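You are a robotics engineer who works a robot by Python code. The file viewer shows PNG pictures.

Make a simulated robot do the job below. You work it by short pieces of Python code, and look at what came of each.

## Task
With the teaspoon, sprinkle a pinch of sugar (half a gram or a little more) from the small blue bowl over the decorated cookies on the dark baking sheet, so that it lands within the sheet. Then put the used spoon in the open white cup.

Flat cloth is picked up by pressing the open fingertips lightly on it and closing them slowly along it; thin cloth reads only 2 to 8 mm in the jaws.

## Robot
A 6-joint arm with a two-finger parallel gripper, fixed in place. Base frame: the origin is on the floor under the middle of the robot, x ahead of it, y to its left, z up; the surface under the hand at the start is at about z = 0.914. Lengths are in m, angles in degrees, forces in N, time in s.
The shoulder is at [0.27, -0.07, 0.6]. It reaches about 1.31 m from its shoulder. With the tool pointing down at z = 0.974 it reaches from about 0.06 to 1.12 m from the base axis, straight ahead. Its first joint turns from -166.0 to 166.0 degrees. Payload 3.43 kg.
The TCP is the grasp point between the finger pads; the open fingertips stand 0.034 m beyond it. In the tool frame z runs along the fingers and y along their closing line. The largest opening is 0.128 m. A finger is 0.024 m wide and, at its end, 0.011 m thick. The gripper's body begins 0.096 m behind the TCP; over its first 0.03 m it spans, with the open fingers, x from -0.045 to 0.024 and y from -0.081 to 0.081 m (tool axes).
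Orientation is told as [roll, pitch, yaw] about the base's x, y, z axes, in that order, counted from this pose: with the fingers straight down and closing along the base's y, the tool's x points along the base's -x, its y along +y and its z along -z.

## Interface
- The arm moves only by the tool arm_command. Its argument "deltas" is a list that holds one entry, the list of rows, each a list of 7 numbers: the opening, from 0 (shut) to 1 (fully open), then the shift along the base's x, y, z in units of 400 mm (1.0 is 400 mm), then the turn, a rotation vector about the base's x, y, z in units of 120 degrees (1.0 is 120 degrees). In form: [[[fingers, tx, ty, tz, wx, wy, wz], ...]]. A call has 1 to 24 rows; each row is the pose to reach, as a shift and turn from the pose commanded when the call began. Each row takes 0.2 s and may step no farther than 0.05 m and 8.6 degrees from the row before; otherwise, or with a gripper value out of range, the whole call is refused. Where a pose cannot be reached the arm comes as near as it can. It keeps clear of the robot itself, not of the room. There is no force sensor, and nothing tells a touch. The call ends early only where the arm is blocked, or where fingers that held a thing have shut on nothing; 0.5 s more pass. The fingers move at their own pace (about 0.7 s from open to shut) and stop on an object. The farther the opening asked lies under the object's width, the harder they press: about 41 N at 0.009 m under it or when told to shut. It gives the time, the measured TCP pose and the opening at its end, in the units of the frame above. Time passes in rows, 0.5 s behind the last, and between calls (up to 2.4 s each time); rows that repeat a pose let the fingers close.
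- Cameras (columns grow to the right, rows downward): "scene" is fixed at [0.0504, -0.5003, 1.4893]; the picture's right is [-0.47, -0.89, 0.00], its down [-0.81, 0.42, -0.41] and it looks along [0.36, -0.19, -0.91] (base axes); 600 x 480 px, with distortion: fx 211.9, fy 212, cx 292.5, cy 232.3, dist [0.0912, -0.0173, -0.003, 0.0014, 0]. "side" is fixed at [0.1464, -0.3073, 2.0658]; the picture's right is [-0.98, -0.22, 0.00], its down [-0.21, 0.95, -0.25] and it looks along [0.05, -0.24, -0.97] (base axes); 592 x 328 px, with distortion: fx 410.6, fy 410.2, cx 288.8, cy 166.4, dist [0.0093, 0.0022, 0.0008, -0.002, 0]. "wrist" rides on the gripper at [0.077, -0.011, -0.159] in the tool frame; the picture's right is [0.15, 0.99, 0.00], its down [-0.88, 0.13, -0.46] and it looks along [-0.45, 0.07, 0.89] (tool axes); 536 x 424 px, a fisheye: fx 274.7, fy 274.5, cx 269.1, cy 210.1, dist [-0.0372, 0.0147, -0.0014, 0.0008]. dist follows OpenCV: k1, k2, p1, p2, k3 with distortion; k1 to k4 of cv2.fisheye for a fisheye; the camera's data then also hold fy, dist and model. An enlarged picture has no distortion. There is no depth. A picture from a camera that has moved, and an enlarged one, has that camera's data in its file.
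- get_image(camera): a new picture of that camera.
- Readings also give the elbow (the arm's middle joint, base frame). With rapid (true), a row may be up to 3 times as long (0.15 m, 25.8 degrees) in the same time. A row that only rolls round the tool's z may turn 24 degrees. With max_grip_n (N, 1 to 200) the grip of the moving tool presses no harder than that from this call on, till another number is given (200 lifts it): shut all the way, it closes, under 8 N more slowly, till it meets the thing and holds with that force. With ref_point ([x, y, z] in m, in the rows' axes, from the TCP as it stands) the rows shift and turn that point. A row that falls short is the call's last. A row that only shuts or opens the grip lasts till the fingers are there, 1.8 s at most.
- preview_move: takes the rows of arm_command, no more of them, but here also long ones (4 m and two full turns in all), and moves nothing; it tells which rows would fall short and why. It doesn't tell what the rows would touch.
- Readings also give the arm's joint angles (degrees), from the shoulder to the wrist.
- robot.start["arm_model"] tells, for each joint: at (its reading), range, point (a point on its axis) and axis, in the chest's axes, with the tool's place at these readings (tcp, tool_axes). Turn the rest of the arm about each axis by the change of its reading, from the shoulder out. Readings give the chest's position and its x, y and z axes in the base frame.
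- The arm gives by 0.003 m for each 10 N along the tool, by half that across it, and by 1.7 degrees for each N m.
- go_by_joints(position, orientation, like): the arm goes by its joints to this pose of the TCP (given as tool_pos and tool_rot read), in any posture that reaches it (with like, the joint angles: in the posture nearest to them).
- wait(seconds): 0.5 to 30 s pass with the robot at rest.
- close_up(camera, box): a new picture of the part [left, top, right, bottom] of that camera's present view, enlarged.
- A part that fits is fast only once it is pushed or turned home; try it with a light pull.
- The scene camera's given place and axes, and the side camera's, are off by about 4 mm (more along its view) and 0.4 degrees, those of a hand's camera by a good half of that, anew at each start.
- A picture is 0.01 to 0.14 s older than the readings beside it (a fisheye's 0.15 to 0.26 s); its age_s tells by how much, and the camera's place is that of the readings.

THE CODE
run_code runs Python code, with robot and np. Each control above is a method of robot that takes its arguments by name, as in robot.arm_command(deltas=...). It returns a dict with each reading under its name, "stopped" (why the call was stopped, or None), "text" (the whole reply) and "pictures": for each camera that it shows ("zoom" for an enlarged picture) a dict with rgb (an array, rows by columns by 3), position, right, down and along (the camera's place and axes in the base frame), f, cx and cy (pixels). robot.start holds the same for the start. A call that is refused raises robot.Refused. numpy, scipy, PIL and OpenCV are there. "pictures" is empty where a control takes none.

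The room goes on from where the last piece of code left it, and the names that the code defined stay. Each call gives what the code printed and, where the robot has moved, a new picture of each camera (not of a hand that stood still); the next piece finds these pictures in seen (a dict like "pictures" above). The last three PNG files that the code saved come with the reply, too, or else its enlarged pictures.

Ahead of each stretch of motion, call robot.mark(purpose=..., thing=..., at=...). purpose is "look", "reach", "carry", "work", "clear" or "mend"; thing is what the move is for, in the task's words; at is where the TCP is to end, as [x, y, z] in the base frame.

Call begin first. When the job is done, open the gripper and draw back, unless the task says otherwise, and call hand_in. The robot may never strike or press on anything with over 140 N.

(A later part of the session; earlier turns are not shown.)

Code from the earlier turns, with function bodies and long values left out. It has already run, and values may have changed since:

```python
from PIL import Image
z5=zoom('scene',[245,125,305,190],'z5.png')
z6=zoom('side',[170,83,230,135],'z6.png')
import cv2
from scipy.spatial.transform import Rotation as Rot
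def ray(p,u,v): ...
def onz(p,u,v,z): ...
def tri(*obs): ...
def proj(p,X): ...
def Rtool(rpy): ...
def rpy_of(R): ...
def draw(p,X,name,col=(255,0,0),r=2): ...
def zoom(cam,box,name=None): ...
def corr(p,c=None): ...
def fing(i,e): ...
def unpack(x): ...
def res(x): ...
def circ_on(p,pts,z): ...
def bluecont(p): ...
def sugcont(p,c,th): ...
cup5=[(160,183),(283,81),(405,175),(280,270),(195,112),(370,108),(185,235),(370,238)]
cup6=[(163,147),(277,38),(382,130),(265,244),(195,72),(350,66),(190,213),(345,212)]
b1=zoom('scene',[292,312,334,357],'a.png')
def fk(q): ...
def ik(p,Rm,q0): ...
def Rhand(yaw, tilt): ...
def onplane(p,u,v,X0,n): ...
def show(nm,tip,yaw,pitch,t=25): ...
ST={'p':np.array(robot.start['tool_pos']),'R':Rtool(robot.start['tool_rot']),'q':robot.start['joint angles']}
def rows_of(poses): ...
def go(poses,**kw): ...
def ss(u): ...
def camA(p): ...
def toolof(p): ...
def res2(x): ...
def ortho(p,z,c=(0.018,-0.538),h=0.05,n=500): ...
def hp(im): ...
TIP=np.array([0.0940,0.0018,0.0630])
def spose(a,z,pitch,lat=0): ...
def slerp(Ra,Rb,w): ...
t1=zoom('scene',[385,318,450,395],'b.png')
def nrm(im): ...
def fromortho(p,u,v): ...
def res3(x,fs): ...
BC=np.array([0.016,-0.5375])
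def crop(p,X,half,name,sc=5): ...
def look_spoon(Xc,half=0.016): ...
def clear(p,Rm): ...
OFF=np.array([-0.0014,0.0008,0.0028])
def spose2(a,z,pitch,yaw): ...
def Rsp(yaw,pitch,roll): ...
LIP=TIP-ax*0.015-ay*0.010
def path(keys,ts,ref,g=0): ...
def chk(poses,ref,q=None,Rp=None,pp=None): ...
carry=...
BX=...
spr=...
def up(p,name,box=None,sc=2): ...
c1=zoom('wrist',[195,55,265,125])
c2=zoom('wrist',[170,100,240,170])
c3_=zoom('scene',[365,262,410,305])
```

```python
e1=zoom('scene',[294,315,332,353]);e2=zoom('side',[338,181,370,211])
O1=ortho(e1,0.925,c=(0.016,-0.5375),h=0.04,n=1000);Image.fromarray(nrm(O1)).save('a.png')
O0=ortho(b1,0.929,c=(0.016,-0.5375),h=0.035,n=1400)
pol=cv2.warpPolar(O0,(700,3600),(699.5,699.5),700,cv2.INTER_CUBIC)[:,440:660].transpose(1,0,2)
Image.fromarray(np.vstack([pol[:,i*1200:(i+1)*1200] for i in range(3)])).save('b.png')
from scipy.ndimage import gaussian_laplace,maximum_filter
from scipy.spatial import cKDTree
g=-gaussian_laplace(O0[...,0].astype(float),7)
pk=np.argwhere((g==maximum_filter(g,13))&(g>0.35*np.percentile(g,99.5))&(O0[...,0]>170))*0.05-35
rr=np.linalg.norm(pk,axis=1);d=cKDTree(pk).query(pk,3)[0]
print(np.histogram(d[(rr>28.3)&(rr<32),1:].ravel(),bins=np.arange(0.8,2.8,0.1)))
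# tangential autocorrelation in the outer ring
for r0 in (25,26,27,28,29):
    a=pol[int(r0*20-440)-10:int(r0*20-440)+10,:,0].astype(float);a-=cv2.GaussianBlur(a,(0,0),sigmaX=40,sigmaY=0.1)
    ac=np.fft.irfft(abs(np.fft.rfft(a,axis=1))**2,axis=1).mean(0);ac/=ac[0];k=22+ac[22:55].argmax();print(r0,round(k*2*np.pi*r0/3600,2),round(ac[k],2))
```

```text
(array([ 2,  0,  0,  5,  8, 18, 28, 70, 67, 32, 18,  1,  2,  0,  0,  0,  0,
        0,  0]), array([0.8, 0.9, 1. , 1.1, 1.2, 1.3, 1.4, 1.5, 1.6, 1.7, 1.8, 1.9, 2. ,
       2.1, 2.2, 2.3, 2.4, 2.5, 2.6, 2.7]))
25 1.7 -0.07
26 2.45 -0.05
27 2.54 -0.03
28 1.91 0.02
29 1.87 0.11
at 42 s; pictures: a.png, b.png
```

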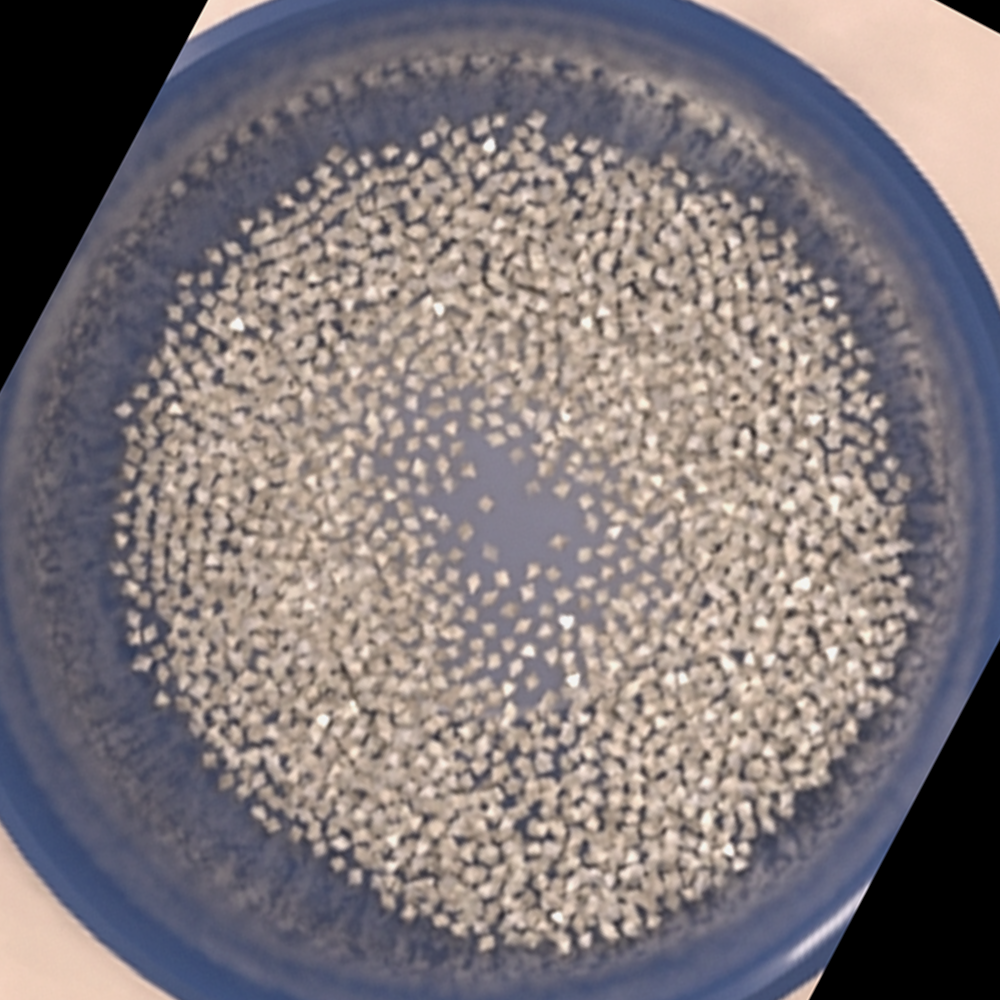

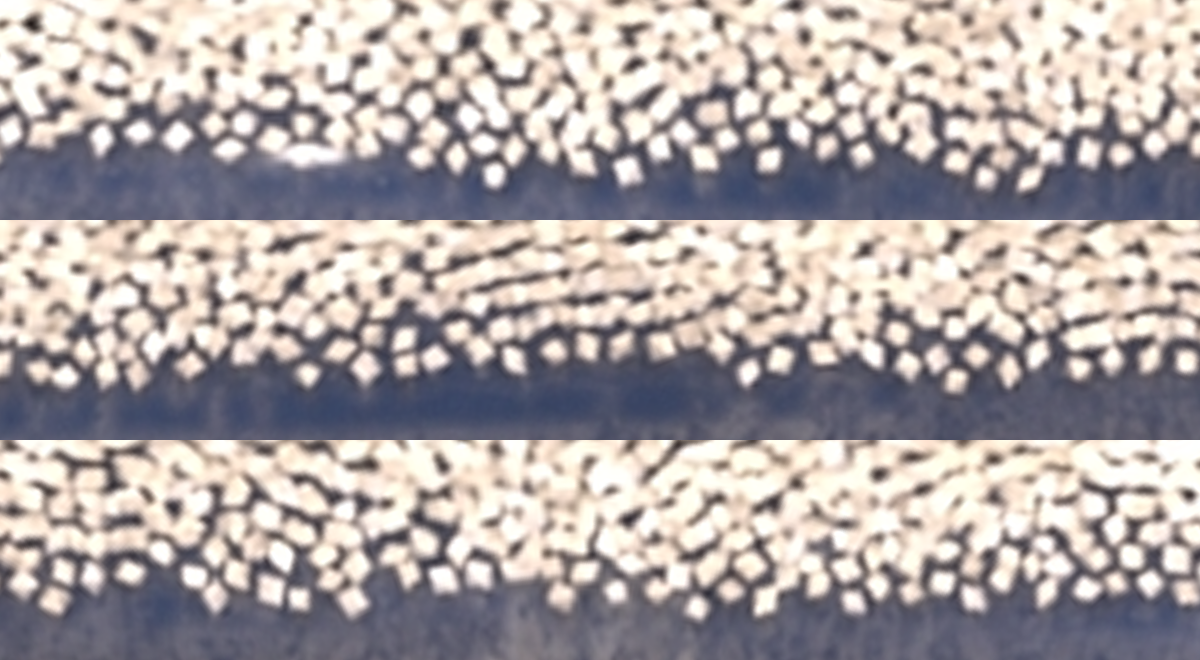

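```python
O2=ortho(e1,0.922,c=(0.017,-0.539),h=0.016,n=1000)
g=-gaussian_laplace(O2[...,0].astype(float),12)
pk=np.argwhere((g==maximum_filter(g,21))&(g>0.3*np.percentile(g,99.5)))
im=nrm(O2).copy()
for v,u in pk: cv2.circle(im,(int(u),int(v)),2,(255,0,0),-1)
Image.fromarray(im).save('a.png')
pk=pk*0.032-16;rr=np.linalg.norm(pk,axis=1);d=cKDTree(pk).query(pk,3)[0]
print(np.histogram(d[rr<10.5,1],bins=np.arange(1.0,2.6,0.1)))
e3=zoom('scene',[285,285,375,362],'b.png')
CUP=np.array([0.4945,-0.674])
print(circ_on(z5,cup5,1.016),circ_on(z6,cup6,1.016),circ_on(z6,[(246,225),(262,180),(300,154),(340,155),(365,168)],0.92))
for nm,a,b in [('canister1 knob',(372,90),None),('canister2 knob',(330,41),None)]:
    print(nm,[onz(seen['scene'],*a,z).round(2) for z in (1.08,1.12)])
print(onz(seen['scene'],350,164,0.914),onz(seen['scene'],310,124,0.914),onz(seen['scene'],254,86,0.914))
```

```text
(array([ 4,  7, 11, 14, 16,  6, 17, 11,  3,  1,  1,  0,  0,  2,  0]), array([1. , 1.1, 1.2, 1.3, 1.4, 1.5, 1.6, 1.7, 1.8, 1.9, 2. , 2.1, 2.2,
       2.3, 2.4, 2.5]))
(array([ 0.4961, -0.6748,  0.0476]), np.float64(0.0003234860991006597)) (array([ 0.4948, -0.6748,  0.0478]), np.float64(0.00028729809117195796)) (array([ 0.495 , -0.6752,  0.0332]), np.float64(0.0002287860170105792))
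canister1 knob [array([ 0.5 , -0.99,  1.08]), array([ 0.45, -0.94,  1.12])]
canister2 knob [array([ 0.75, -1.  ,  1.08]), array([ 0.68, -0.96,  1.12])]
[ 0.4138 -0.9125  0.914 ] [ 0.6414 -0.8844  0.914 ] [ 0.9278 -0.784   0.914 ]
at 42 s; pictures: a.png, b.png
```

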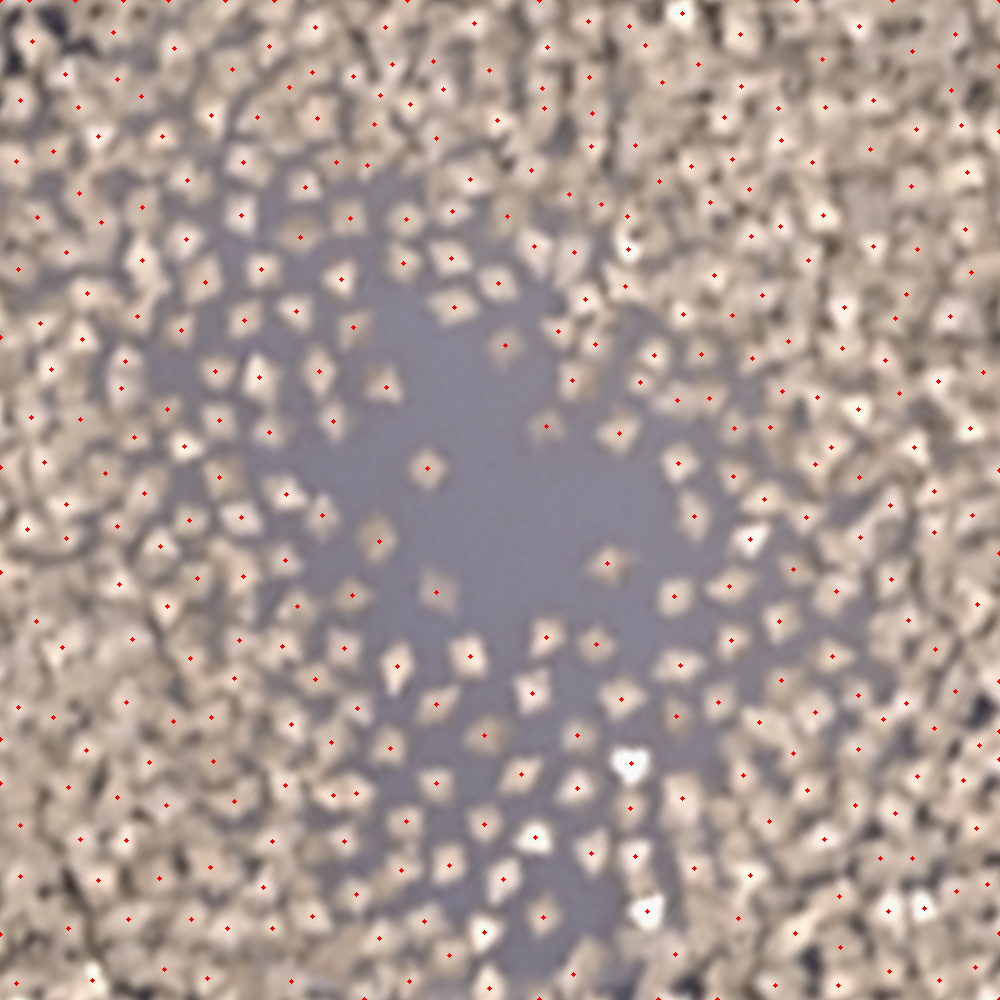

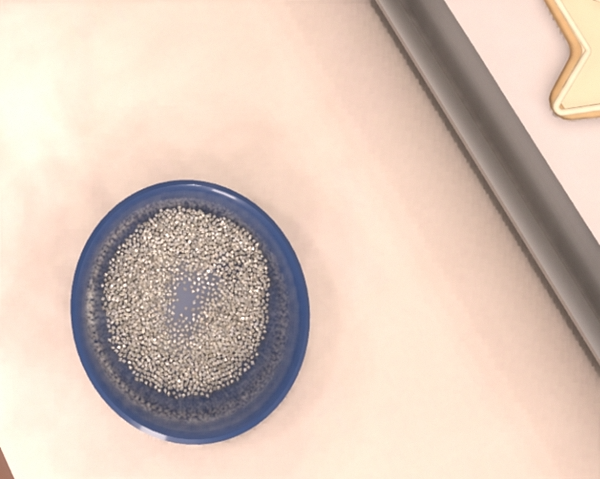

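```python
def tk_(a,z,pitch,yaw,roll=-6):
    return (*(BC+a*np.array([np.cos(np.radians(yaw)),np.sin(np.radians(yaw))])),z,yaw+2,pitch,roll)
tip0=ST['p']+OFF+ST['R']@TIP
Y=15
back=path([(*tip0,-46,34,78),(0.085,-0.67,0.99,-12,35,36),tk_(0.003,0.957,36,Y)],[0,9,18],TIP)
sc=path([tk_(0.003,0.957,36,Y),tk_(0.006,0.924,36,Y),tk_(0.018,0.925,30,Y),tk_(0.0255,0.931,22,Y),tk_(0.029,0.9425,12.5,Y),tk_(0.030,0.959,3,Y-6),tk_(0.028,0.984,-8,Y-32)],[0,5,8,11,13,16,22],TIP)
chk(back+sc,TIP)
print([clear(p+OFF,Rm)[0] for g,p,Rm in back[10:]+sc])
```

```text
[ 0.144 -0.797  0.961] step 0.004 0.9 low 0.957 0.975 [ 95  -8   0 109 -67  31 136] [ 0.27 -0.04  1.17] [ 0.23 -0.52  1.12]
[ 0.14  -0.789  0.964] step 0.01 2.4 low 0.96 0.984 [ 96  -8   0 108 -59  30 128] [ 0.27 -0.03  1.17] [ 0.22 -0.52  1.13]
[ 0.134 -0.776  0.968] step 0.014 3.6 low 0.964 0.997 [ 98  -9   0 106 -47  30 116] [ 0.28 -0.03  1.17] [ 0.2  -0.51  1.15]
[ 0.127 -0.76   0.973] step 0.017 4.5 low 0.969 1.009 [101  -9   0 104 -33  32 101] [ 0.28 -0.03  1.17] [ 0.18 -0.51  1.17]
[ 0.119 -0.742  0.978] step 0.019 5.0 low 0.974 1.015 [104  -9   0 101 -21  37  88] [ 0.28 -0.03  1.17] [ 0.16 -0.5   1.2 ]
[ 0.11  -0.723  0.982] step 0.019 5.3 low 0.979 1.02 [107  -8   0  97 -12  43  77] [ 0.28 -0.04  1.17] [ 0.14 -0.5   1.22]
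[ 0.101 -0.704  0.986] step 0.018 5.3 low 0.983 1.025 [110  -7   0  94  -7  50  70] [ 0.28 -0.05  1.17] [ 0.11 -0.5   1.24]
[ 0.093 -0.686  0.989] step 0.016 4.9 low 0.986 1.029 [112  -6   0  91  -4  56  65] [ 0.27 -0.06  1.17] [ 0.09 -0.51  1.26]
[ 0.085 -0.67   0.99 ] step 0.013 4.3 low 0.988 1.031 [113  -4   0  88  -3  62  62] [ 0.27 -0.07  1.17] [ 0.08 -0.51  1.28]
[ 0.077 -0.654  0.989] step 0.013 4.3 low 0.987 1.031 [115  -3   0  85  -3  67  59] [ 0.27 -0.08  1.17] [ 0.07 -0.51  1.29]
[ 0.068 -0.635  0.986] step 0.015 4.8 low 0.984 1.03 [116  -2   0  83  -3  72  57] [ 0.26 -0.09  1.17] [ 0.05 -0.52  1.29]
[ 0.059 -0.616  0.981] step 0.015 5.1 low 0.98 1.027 [116  -1   0  81  -4  77  55] [ 0.25 -0.1   1.17] [ 0.04 -0.53  1.3 ]
[ 0.049 -0.596  0.976] step 0.015 5.1 low 0.975 1.023 [117   1   0  80  -6  82  53] [ 0.25 -0.12  1.17] [ 0.03 -0.54  1.3 ]
[ 0.04  -0.578  0.971] step 0.014 4.8 low 0.97 1.019 [117   2   0  79  -9  85  51] [ 0.24 -0.12  1.17] [ 0.03 -0.55  1.3 ]
[ 0.031 -0.562  0.966] step 0.013 4.2 low 0.965 1.015 [117   2   0  78 -11  88  50] [ 0.24 -0.13  1.17] [ 0.02 -0.55  1.29]
[ 0.025 -0.548  0.961] step 0.01 3.3 low 0.96 1.012 [117   3   0  78 -13  90  49] [ 0.24 -0.13  1.17] [ 0.02 -0.56  1.29]
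[ 0.02  -0.54   0.958] step 0.007 2.2 low 0.957 1.01 [117   3   0  79 -15  91  48] [ 0.24 -0.14  1.17] [ 0.02 -0.56  1.29]
[ 0.019 -0.537  0.957] step 0.002 0.8 low 0.956 1.009 [117   3   0  79 -15  91  48] [ 0.24 -0.14  1.17] [ 0.02 -0.56  1.28]
[ 0.019 -0.537  0.954] step 0.003 0.0 low 0.953 1.005 [117   3   0  79 -15  91  48] [ 0.24 -0.14  1.17] [ 0.02 -0.56  1.28]
[ 0.019 -0.537  0.945] step 0.008 0.0 low 0.944 0.997 [117   3   0  80 -15  90  48] [ 0.24 -0.13  1.17] [ 0.02 -0.56  1.27]
[ 0.02  -0.536  0.936] step 0.01 0.0 low 0.935 0.988 [117   3   0  82 -15  89  49] [ 0.24 -0.13  1.17] [ 0.02 -0.56  1.26]
[ 0.021 -0.536  0.927] step 0.008 0.0 low 0.927 0.979 [117   2   0  83 -15  88  49] [ 0.24 -0.13  1.17] [ 0.02 -0.56  1.25]
[ 0.022 -0.536  0.924] step 0.004 0.0 low 0.923 0.976 [117   2   0  84 -15  87  49] [ 0.24 -0.13  1.17] [ 0.02 -0.56  1.25]
[ 0.025 -0.535  0.924] step 0.002 1.0 low 0.923 0.975 [117   2   0  83 -15  88  49] [ 0.24 -0.13  1.17] [ 0.02 -0.56  1.25]
[ 0.029 -0.534  0.924] step 0.003 2.4 low 0.923 0.972 [117   3   0  83 -13  90  48] [ 0.24 -0.14  1.17] [ 0.01 -0.57  1.25]
[ 0.033 -0.533  0.925] step 0.003 2.6 low 0.924 0.969 [118   4   0  82 -11  91  47] [ 0.23 -0.14  1.17] [ 0.   -0.57  1.25]
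[ 0.036 -0.532  0.926] step 0.002 2.3 low 0.924 0.967 [119   5   0  81  -9  93  46] [ 0.23 -0.15  1.17] [-0.01 -0.57  1.25]
[ 0.039 -0.531  0.928] step 0.002 2.6 low 0.926 0.966 [120   5   0  80  -8  95  45] [ 0.22 -0.16  1.17] [-0.02 -0.58  1.25]
[ 0.041 -0.531  0.931] step 0.003 3.1 low 0.928 0.964 [121   7   0  79  -5  97  44] [ 0.21 -0.16  1.16] [-0.03 -0.58  1.25]
[ 0.043 -0.53   0.936] step 0.004 4.7 low 0.932 0.962 [122   8   0  77  -3 100  42] [ 0.2  -0.18  1.16] [-0.05 -0.59  1.24]
[ 0.044 -0.53   0.942] step 0.004 4.8 low 0.938 0.959 [124  10   0  75   0 104  41] [ 0.19 -0.19  1.16] [-0.08 -0.59  1.24]
[ 0.045 -0.53   0.948] step 0.003 3.8 low 0.942 0.958 [125  12   0  74   3 107  41] [ 0.18 -0.2   1.15] [-0.1  -0.6   1.24]
[ 0.045 -0.532  0.954] step 0.004 3.9 low 0.947 0.957 [126  13   0  73   5 109  43] [ 0.17 -0.21  1.15] [-0.11 -0.6   1.23]
[ 0.046 -0.533  0.959] step 0.004 3.8 low 0.951 0.958 [127  13   0  72   7 111  45] [ 0.16 -0.21  1.15] [-0.13 -0.59  1.23]
[ 0.045 -0.535  0.964] step 0.006 4.5 low 0.956 0.958 [129  13   0  72  10 112  47] [ 0.16 -0.21  1.15] [-0.14 -0.58  1.23]
[ 0.045 -0.537  0.97 ] step 0.008 5.9 low 0.955 0.959 [131  13   0  73  13 113  51] [ 0.16 -0.2   1.15] [-0.16 -0.57  1.22]
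[ 0.044 -0.54   0.975] step 0.009 6.3 low 0.955 0.96 [133  13   0  74  16 113  56] [ 0.16 -0.19  1.15] [-0.17 -0.55  1.22]
[ 0.044 -0.543  0.98 ] step 0.008 5.8 low 0.955 0.961 [134  12   0  76  19 112  60] [ 0.16 -0.18  1.15] [-0.18 -0.53  1.22]
[ 0.043 -0.545  0.983] step 0.006 4.2 low 0.955 0.961 [136  11   0  77  21 111  63] [ 0.16 -0.18  1.15] [-0.19 -0.52  1.22]
[ 0.043 -0.546  0.984] step 0.002 1.6 low 0.955 0.962 [136  11   0  77  22 111  64] [ 0.16 -0.17  1.15] [-0.19 -0.51  1.22]
[62.4, 45.5, 29.7, 18.7, 17.2, 23.1, 24.0, 23.1, 20.8, 16.2, 12.3, 8.7, 6.2, 6.8, 6.7, 5.7, 5.1, 5.2, 5.0, 4.6, 5.1, 6.4, 8.0, 9.9, 12.0, 14.4, 16.8, 18.8, 20.2, 20.7]
at 42 s; pictures: none, as the robot has not moved
```

```python
Y=12
back=path([(*tip0,-46,34,78),(0.085,-0.67,0.99,-14,35,36),tk_(0.003,0.957,36,Y)],[0,7,14],TIP)
robot.mark(purpose='carry',thing='teaspoon',at=(back[-1][1]+OFF).tolist())
r=go(back)
o4=zoom('wrist',[215,0,345,130],'a.png')
c4_=zoom('side',[322,100,372,132]);up(c4_,'b.png')
c5_=zoom('scene',[355,235,400,280]);up(c5_,'c.png')
```

```text
clock: 45.2
tool_pos: [-0.0505, -0.5544, 1.0437]
tool_rot: [-5.1, -16.3, -168.2]
finger_gap: 0.0065
joint angles: [117.0, 2.9, 0.0, 78.7, -15.9, 91.9, 50.6]
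elbow: [0.2352, -0.1351, 1.1716]
joints allow a turn about the tool's z of: [120.0, -220.0]
chest position: [0.2708, -0.0007, 0.5985]
chest axes: [[1.0, 0.0, -0.0009], [0.0, 1.0, 0.0019], [0.0009, -0.0019, 1.0]]
stopped None err [-0.0003  0.0019  0.003 ] [ 0.0046  0.2152 -0.0818]
at 45 s; pictures: scene, wrist, side, a.png, b.png, c.png
```

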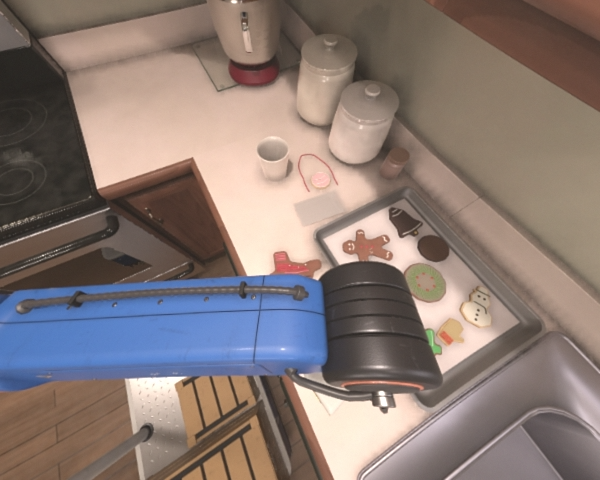

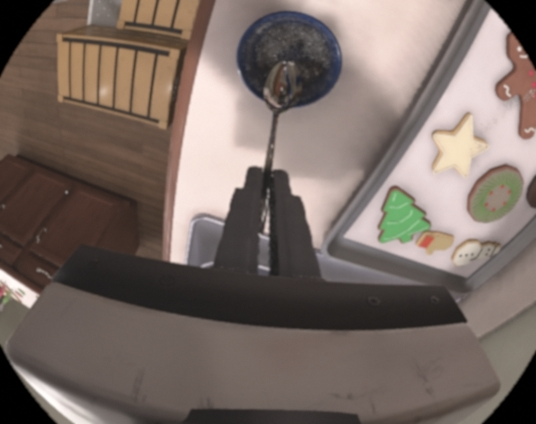

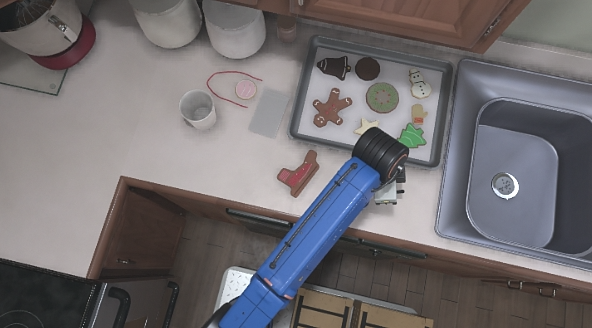

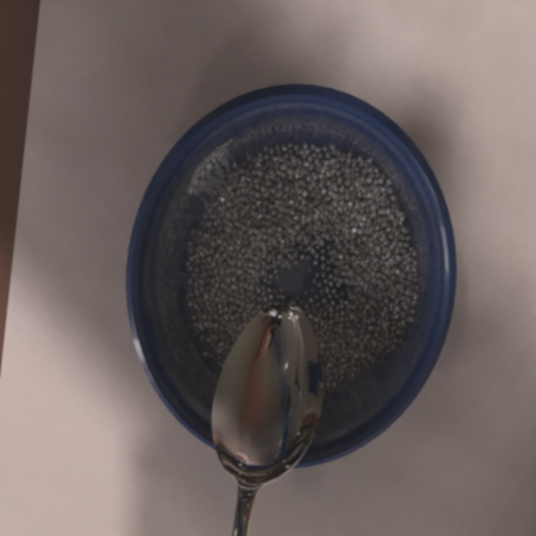

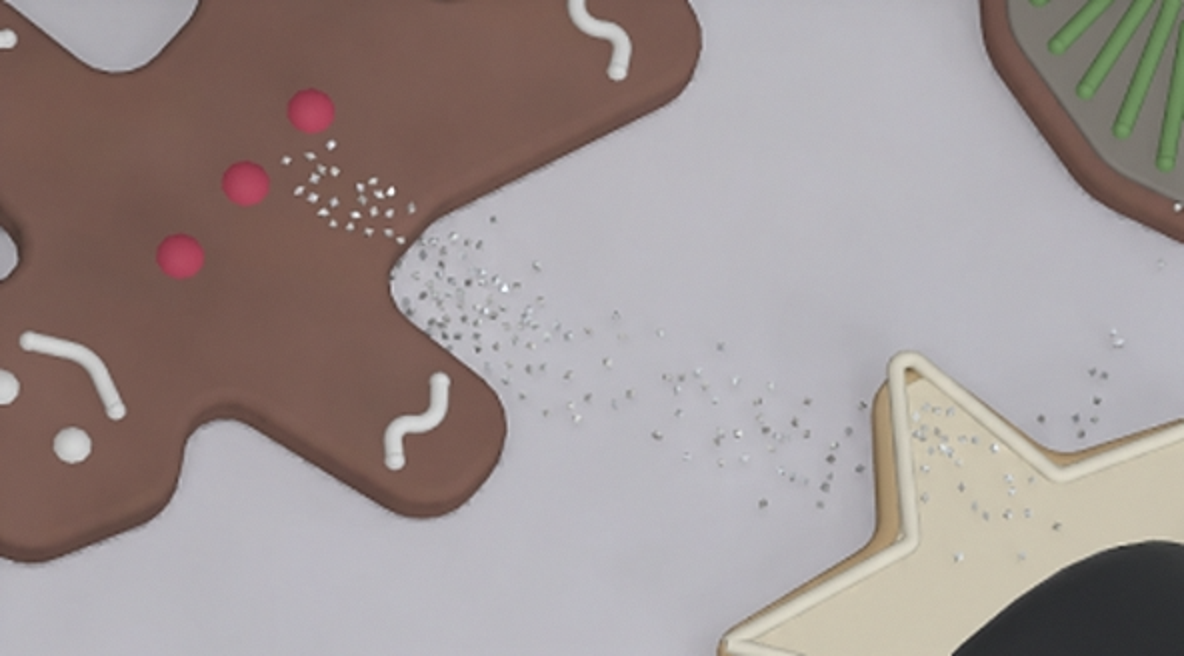

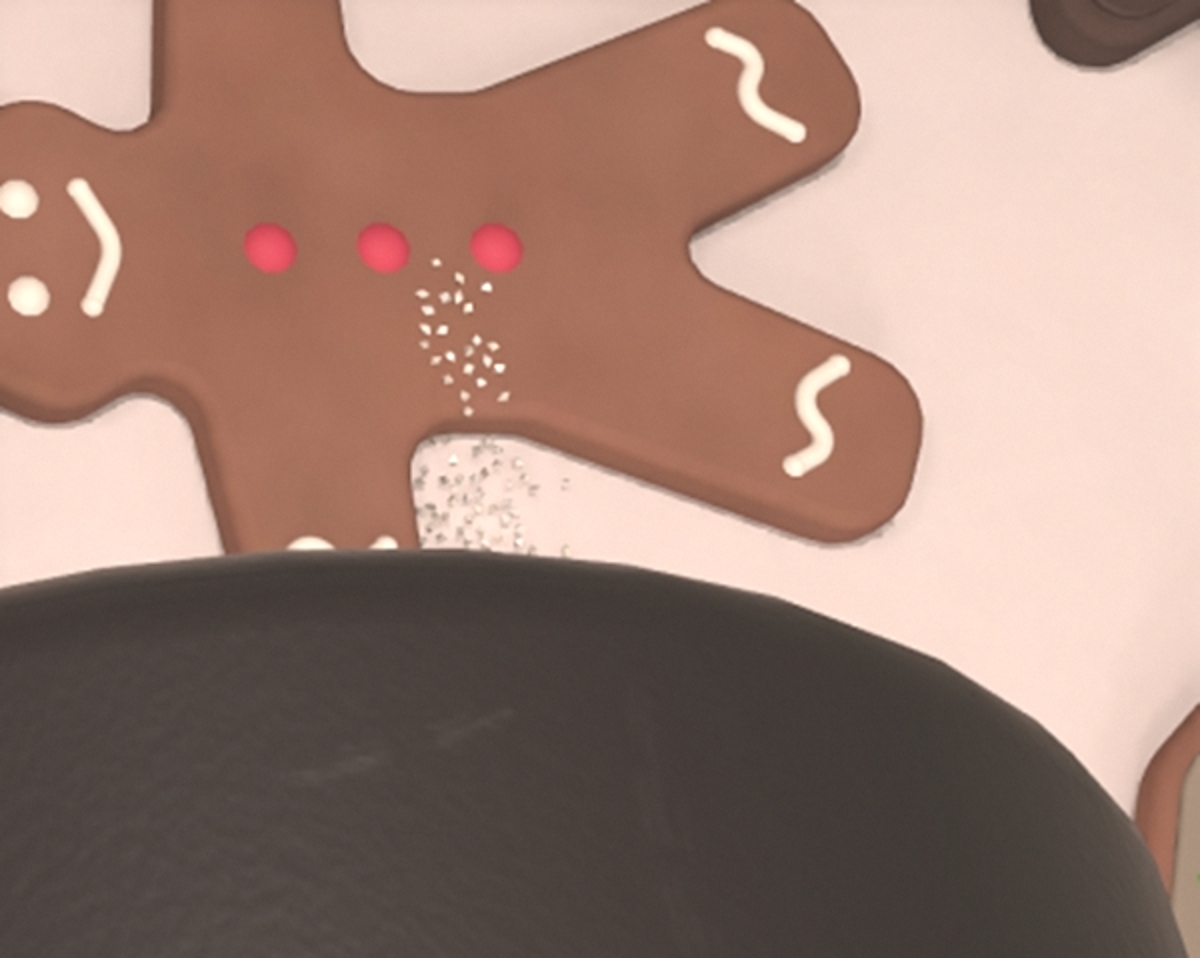

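```python
sc=path([tk_(0.003,0.957,36,Y),tk_(0.005,0.9245,35,Y),tk_(0.0165,0.9255,30,Y),tk_(0.0235,0.9315,22,Y),tk_(0.0275,0.9425,12.5,Y),tk_(0.029,0.959,3,Y-9),tk_(0.028,0.984,-8,Y-38)],[0,5,8,11,13,16,22],TIP)
print(robot.preview_move(deltas=rows_of(sc))['text'])
robot.mark(purpose='work',thing='sugar in the small blue bowl',at=(sc[-1][1]+OFF).tolist())
r=go(sc)
o1=zoom('wrist',[240,50,316,126]);up(o1,'a.png',(130,50,450,480))
o6=zoom('scene',[292,312,334,357],'c.png')
```

```text
every row is in reach
clock: 49.9
tool_pos: [-0.0622, -0.5048, 0.9948]
tool_rot: [-6.8, 27.8, 153.5]
finger_gap: 0.0065
joint angles: [138.0, 7.7, 0.0, 81.1, 24.0, 107.4, 70.6]
elbow: [0.1823, -0.1524, 1.1599]
joints allow a turn about the tool's z of: [100.0, -240.0]
chest position: [0.2707, -0.0006, 0.5985]
chest axes: [[1.0, -0.0001, -0.0006], [0.0001, 1.0, 0.0017], [0.0006, -0.0017, 1.0]]
stopped None err [-0.0015  0.0009  0.0021] [ 0.0949  0.0418 -0.147 ]
at 50 s; pictures: scene, wrist, side, a.png, c.png
```

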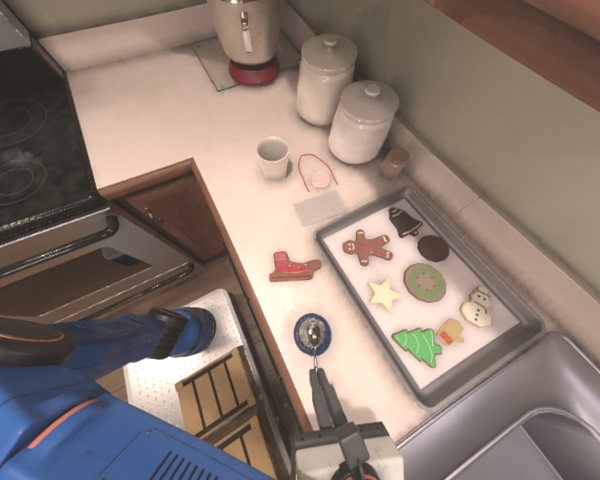

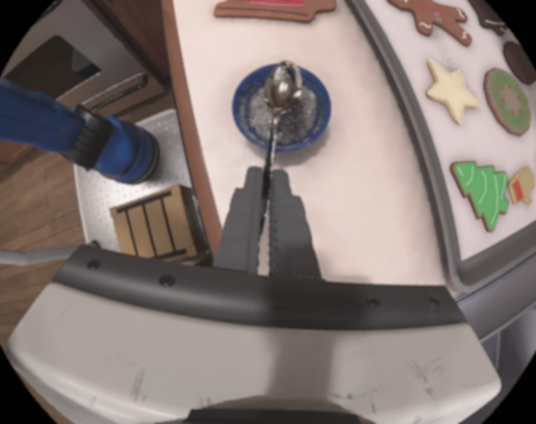

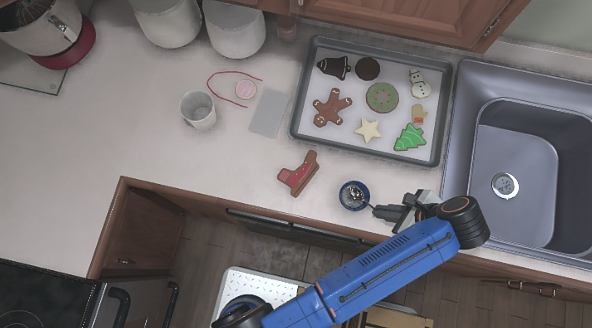

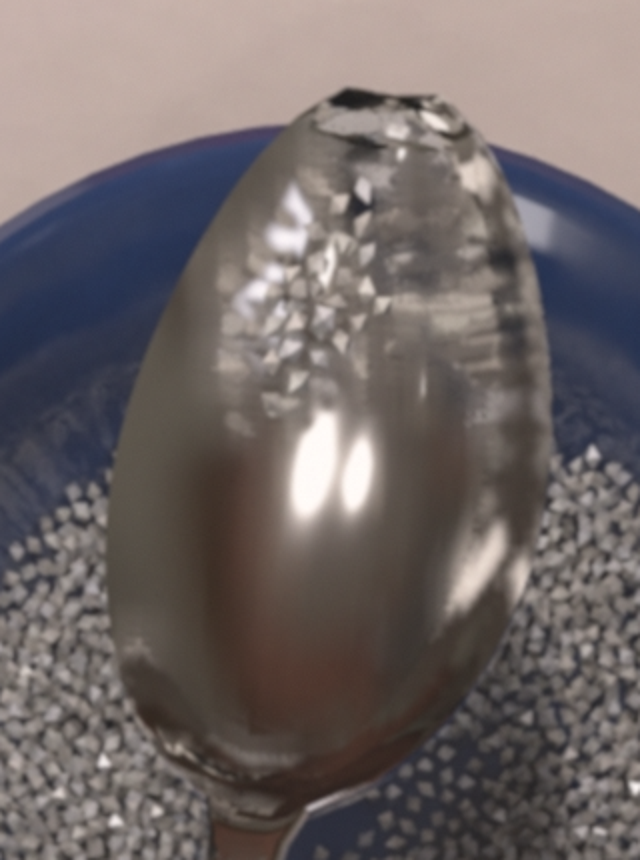

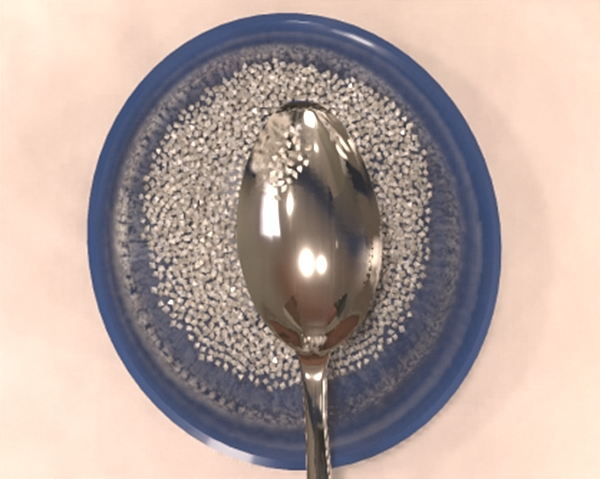

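```python
Y2=2
tip0=ST['p']+OFF+ST['R']@TIP
sc=path([(*tip0,Y-36,-8,-6),tk_(0.020,0.958,9,-12),tk_(0.012,0.936,28,Y2-1),tk_(0.011,0.9232,35,Y2),tk_(0.021,0.9238,31,Y2),tk_(0.0293,0.929,24.5,Y2),tk_(0.0338,0.941,14,Y2),tk_(0.034,0.959,3,Y2-6),tk_(0.029,0.984,-8,Y2-30)],[0,3.7,7.0,9.7,12.6,15.2,17.5,19.8,24],TIP)
print([clear(p+OFF,Rm)[0] for g,p,Rm in sc])
print(robot.preview_move(deltas=rows_of(sc))['text'])
Rp=ST['R'];st=[]
for g,p,Rm in sc: st.append(round(float(np.degrees(Rot.from_matrix(Rm@Rp.T).magnitude())),1));Rp=Rm
print(st)
if max(st)<8.6:
    robot.mark(purpose='work',thing='sugar in the small blue bowl',at=(sc[-1][1]+OFF).tolist())
    r=go(sc)
    o1=zoom('wrist',[240,50,316,126]);up(o1,'a.png',(130,50,450,480))
    o6=zoom('scene',[292,312,334,357],'c.png')
```

```text
[20.4, 19.2, 17.3, 15.6, 14.7, 13.6, 12.0, 9.7, 7.5, 6.9, 6.0, 4.2, 2.6, 1.9, 1.6, 2.1, 3.3, 5.4, 6.9, 10.1, 13.1, 16.5, 19.3, 20.4]
every row is in reach
[2.7, 6.5, 7.8, 7.1, 7.9, 7.8, 5.4, 3.6, 2.8, 0.6, 1.0, 1.8, 1.9, 2.3, 2.8, 3.8, 4.9, 4.9, 5.8, 5.5, 7.1, 8.4, 7.0, 3.0]
clock: 55.4
tool_pos: [-0.061, -0.5033, 0.9954]
tool_rot: [-6.8, 27.5, 151.8]
finger_gap: 0.0065
joint angles: [137.9, 7.2, 0.0, 81.6, 24.2, 106.6, 72.3]
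elbow: [0.1855, -0.1487, 1.1606]
joints allow a turn about the tool's z of: [100.0, -240.0]
chest position: [0.2707, -0.0007, 0.5985]
chest axes: [[1.0, -0.0001, -0.0007], [0.0001, 1.0, 0.0018], [0.0007, -0.0018, 1.0]]
stopped None err [-0.0024  0.0002  0.0027] [0.2383 0.303  0.1528]
at 56 s; pictures: scene, wrist, side, a.png, c.png
```

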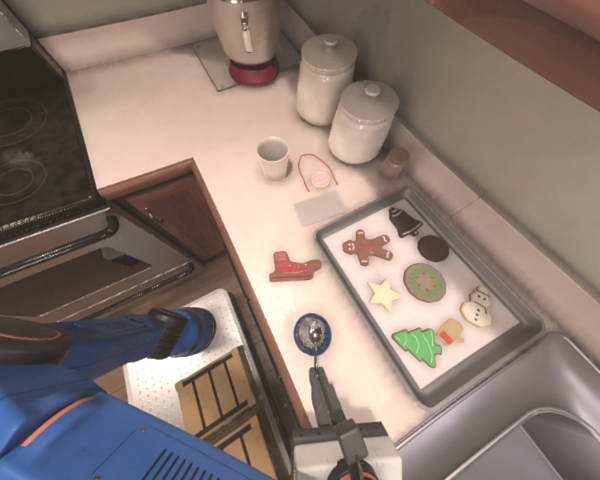

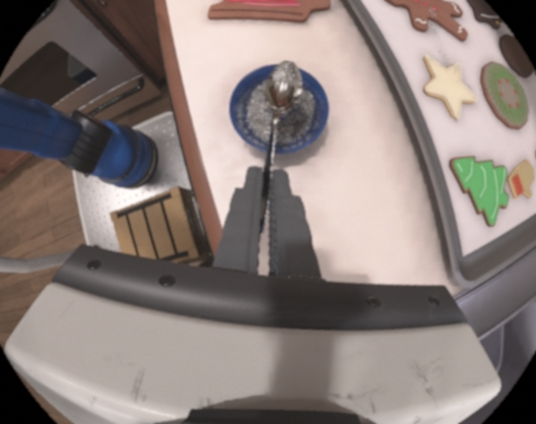

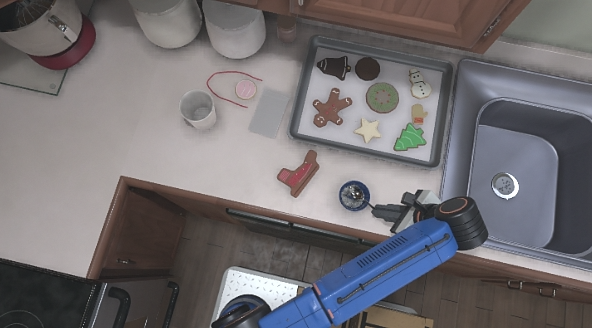

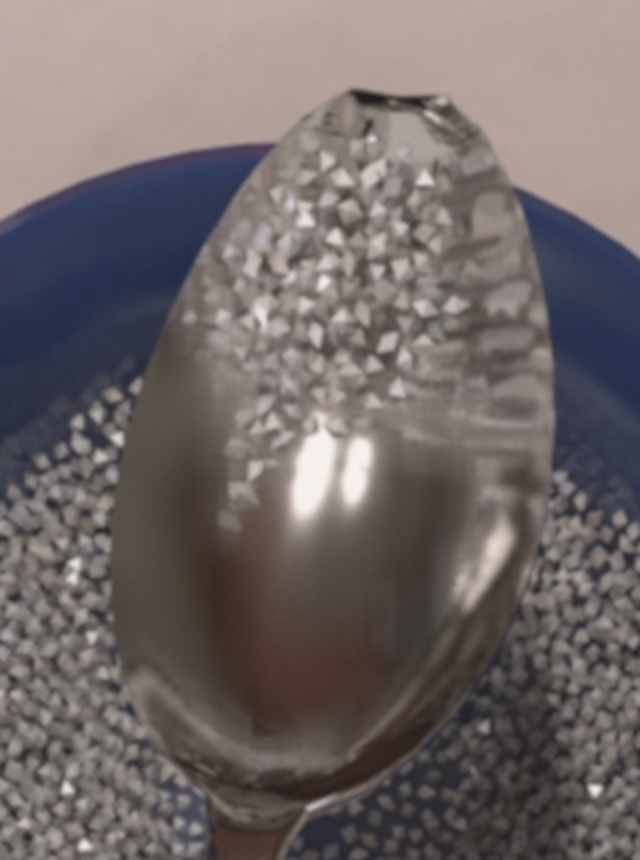

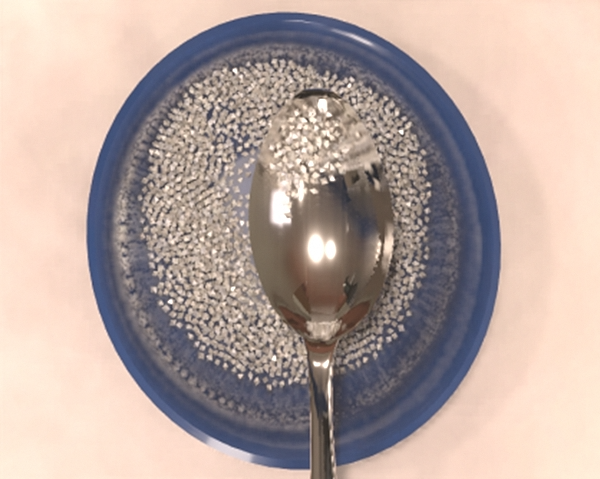

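```python
print(onz(corr(t1),320,180,0.925))
lip0=ST['p']+OFF+ST['R']@LIP
carry=path([(*lip0,Y2-28,-8,-6),(-0.05,-0.66,0.992,-42,-8,-6),(-0.112,-0.752,0.964,-52,7,13)],[0,6,13],LIP)
spr=path([(-0.112,-0.752,0.964,-52,7,13),(-0.112,-0.758,0.960,-51,19,37),(-0.103,-0.768,0.960,-50,24,48),(-0.028,-0.848,0.961,-46,25,49),(-0.008,-0.860,0.961,-44,29,59),(0.005,-0.862,0.961,-42,33,73)],[0,5,9,15,20,24],LIP)
chk(carry+spr,LIP)
```

```text
[-0.1178 -0.7444  0.925 ]
[ 0.028 -0.542  0.985] step 0.007 0.9 low 0.955 0.962 [138   8   0  81  25 106  73] [ 0.18 -0.15  1.16] [-0.18 -0.48  1.22]
[ 0.016 -0.56   0.986] step 0.018 2.4 low 0.957 0.964 [138   9   0  79  25 106  76] [ 0.17 -0.16  1.16] [-0.19 -0.49  1.22]
[-0.    -0.586  0.988] step 0.025 3.3 low 0.959 0.966 [138  11   0  76  26 105  80] [ 0.16 -0.17  1.15] [-0.2  -0.5   1.22]
[-0.019 -0.613  0.99 ] step 0.027 3.6 low 0.961 0.967 [137  13   0  73  27 104  84] [ 0.14 -0.19  1.15] [-0.21 -0.52  1.22]
[-0.036 -0.64   0.991] step 0.026 3.3 low 0.962 0.969 [137  15   0  70  28 103  87] [ 0.13 -0.2   1.14] [-0.23 -0.53  1.22]
[-0.05  -0.66   0.992] step 0.02 2.5 low 0.963 0.969 [137  17   0  68  28 103  90] [ 0.12 -0.21  1.13] [-0.23 -0.54  1.22]
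[-0.061 -0.677  0.99 ] step 0.017 2.5 low 0.963 0.969 [136  18   0  66  27 101  92] [ 0.11 -0.22  1.13] [-0.24 -0.55  1.23]
[-0.073 -0.695  0.986] step 0.017 4.1 low 0.964 0.968 [135  18   0  65  25  98  94] [ 0.11 -0.23  1.13] [-0.23 -0.56  1.23]
[-0.085 -0.712  0.981] step 0.016 5.2 low 0.965 0.967 [134  18   0  65  22  94  96] [ 0.12 -0.23  1.13] [-0.21 -0.57  1.24]
[-0.096 -0.728  0.975] step 0.015 5.4 low 0.966 0.966 [132  18   0  65  18  90  97] [ 0.12 -0.23  1.13] [-0.2  -0.58  1.24]
[-0.104 -0.74   0.97 ] step 0.012 4.9 low 0.962 0.965 [131  17   0  65  14  86  99] [ 0.13 -0.23  1.13] [-0.18 -0.59  1.24]
[-0.11  -0.749  0.966] step 0.008 3.5 low 0.958 0.965 [130  17   0  65  11  83  99] [ 0.14 -0.23  1.13] [-0.17 -0.6   1.24]
[-0.112 -0.752  0.964] step 0.003 1.4 low 0.957 0.964 [129  17   0  66  10  82 100] [ 0.14 -0.23  1.13] [-0.16 -0.6   1.24]
[-0.112 -0.752  0.964] step 0.002 2.2 low 0.957 0.966 [129  16   0  67   9  80 100] [ 0.14 -0.23  1.14] [-0.15 -0.6   1.24]
[-0.112 -0.753  0.963] step 0.004 5.5 low 0.957 0.968 [127  14   0  70   5  76  99] [ 0.16 -0.22  1.14] [-0.13 -0.6   1.24]
[-0.112 -0.755  0.961] step 0.005 7.1 low 0.956 0.972 [125  12   0  73   1  69  98] [ 0.18 -0.2   1.15] [-0.1  -0.59  1.24]
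[-0.112 -0.756  0.96 ] step 0.005 7.0 low 0.956 0.976 [124  10   0  77  -4  63  98] [ 0.19 -0.19  1.16] [-0.08 -0.59  1.23]
[-0.112 -0.758  0.96 ] step 0.004 5.3 low 0.956 0.979 [123   8   0  80  -7  58  98] [ 0.2  -0.18  1.16] [-0.06 -0.58  1.22]
[-0.111 -0.76   0.96 ] step 0.004 4.0 low 0.956 0.98 [122   7   0  82 -10  54  97] [ 0.21 -0.17  1.16] [-0.05 -0.58  1.22]
[-0.109 -0.762  0.96 ] step 0.005 3.9 low 0.956 0.982 [121   6   0  84 -12  50  97] [ 0.22 -0.16  1.16] [-0.03 -0.58  1.21]
[-0.106 -0.764  0.96 ] step 0.005 3.0 low 0.956 0.983 [120   5   0  86 -14  48  98] [ 0.22 -0.15  1.17] [-0.02 -0.58  1.2 ]
[-0.103 -0.768  0.96 ] step 0.005 1.6 low 0.956 0.984 [120   5   0  86 -15  46  98] [ 0.22 -0.15  1.17] [-0.02 -0.58  1.2 ]
[-0.096 -0.776  0.96 ] step 0.011 0.7 low 0.956 0.984 [119   5   0  86 -16  46  98] [ 0.22 -0.16  1.17] [-0.01 -0.58  1.2 ]
[-0.083 -0.791  0.96 ] step 0.019 0.8 low 0.956 0.985 [117   6   0  85 -17  47  99] [ 0.22 -0.16  1.16] [ 0.  -0.6  1.2]
[-0.067 -0.808  0.96 ] step 0.023 0.8 low 0.957 0.985 [115   7   0  84 -18  47 101] [ 0.22 -0.17  1.16] [ 0.01 -0.61  1.2 ]
[-0.051 -0.826  0.961] step 0.024 0.8 low 0.957 0.986 [113   8   0  83 -19  48 102] [ 0.22 -0.18  1.16] [ 0.03 -0.63  1.2 ]
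[-0.037 -0.84   0.961] step 0.02 0.8 low 0.957 0.986 [112   9   0  82 -20  48 103] [ 0.22 -0.19  1.16] [ 0.04 -0.64  1.2 ]
[-0.028 -0.848  0.961] step 0.012 0.8 low 0.957 0.986 [111   9   0  81 -20  48 103] [ 0.22 -0.19  1.16] [ 0.05 -0.65  1.2 ]
[-0.023 -0.852  0.961] step 0.007 1.2 low 0.957 0.987 [110   9   0  82 -21  47 103] [ 0.22 -0.19  1.16] [ 0.05 -0.65  1.2 ]
[-0.018 -0.855  0.961] step 0.006 2.0 low 0.957 0.988 [110   9   0  83 -22  46 103] [ 0.23 -0.19  1.16] [ 0.06 -0.65  1.19]
[-0.015 -0.857  0.961] step 0.005 2.6 low 0.957 0.989 [109   8   0  84 -24  43 104] [ 0.23 -0.19  1.16] [ 0.07 -0.65  1.19]
[-0.011 -0.859  0.961] step 0.005 2.9 low 0.957 0.99 [109   7   0  86 -26  40 104] [ 0.23 -0.18  1.16] [ 0.07 -0.64  1.18]
[-0.008 -0.86   0.961] step 0.004 3.0 low 0.957 0.991 [108   7   0  87 -28  37 104] [ 0.24 -0.18  1.16] [ 0.08 -0.64  1.17]
[-0.004 -0.861  0.961] step 0.005 4.1 low 0.957 0.992 [108   6   0  90 -31  33 105] [ 0.24 -0.17  1.17] [ 0.09 -0.63  1.16]
[ 0.    -0.861  0.961] step 0.005 5.2 low 0.957 0.991 [108   5   0  93 -35  28 106] [ 0.24 -0.16  1.17] [ 0.09 -0.62  1.15]
[ 0.004 -0.862  0.961] step 0.004 4.5 low 0.957 0.984 [108   4   0  95 -40  23 107] [ 0.24 -0.15  1.17] [ 0.09 -0.61  1.14]
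[ 0.005 -0.862  0.961] step 0.002 1.9 low 0.957 0.981 [108   3   0  96 -42  21 108] [ 0.25 -0.14  1.17] [ 0.09 -0.61  1.13]
at 56 s; pictures: none, as the robot has not moved
```

```python
robot.mark(purpose='carry',thing='sugar on the teaspoon',at=(carry[-1][1]+OFF).tolist())
r=go(carry)
if r['stopped'] is None and np.linalg.norm(ST['mp']-ST['p'])<0.01 and r['finger_gap']>0.004:
    robot.mark(purpose='work',thing='sugar over the decorated cookies',at=(spr[-1][1]+OFF).tolist())
    r=go(spr)
o1=zoom('wrist',[180,20,340,180],'a.png')
o2=zoom('scene',[385,255,470,375],'b.png')
o3=zoom('side',[345,78,445,158],'c.png')
```

```text
clock: 58.6
tool_pos: [-0.1695, -0.6806, 1.0027]
tool_rot: [13.2, 12.0, 132.7]
finger_gap: 0.0064
joint angles: [129.2, 16.7, 0.0, 65.8, 9.9, 82.6, 99.7]
elbow: [0.1394, -0.2327, 1.1343]
joints allow a turn about the tool's z of: [70.0, -270.0]
chest position: [0.2707, -0.0009, 0.5985]
chest axes: [[1.0, 0.0, -0.0006], [0.0, 1.0, 0.0022], [0.0006, -0.0022, 1.0]]
stopped None err [-0.0006  0.0019  0.0028] [0.3728 0.3168 0.1844]
clock: 63.9
tool_pos: [-0.0314, -0.7968, 1.0254]
tool_rot: [62.4, -25.4, 159.3]
finger_gap: 0.0064
joint angles: [108.4, 3.0, 0.0, 96.5, -41.1, 20.8, 107.6]
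elbow: [0.2441, -0.1392, 1.167]
joints allow a turn about the tool's z of: [60.0, -280.0]
chest position: [0.2708, -0.0008, 0.5984]
chest axes: [[1.0, 0.0, -0.0009], [0.0, 1.0, 0.002], [0.0009, -0.002, 1.0]]
stopped None err [0.0002 0.0018 0.0019] [0.1458 0.013  0.0216]
at 64 s; pictures: scene, wrist, side, a.png, b.png, c.png
```

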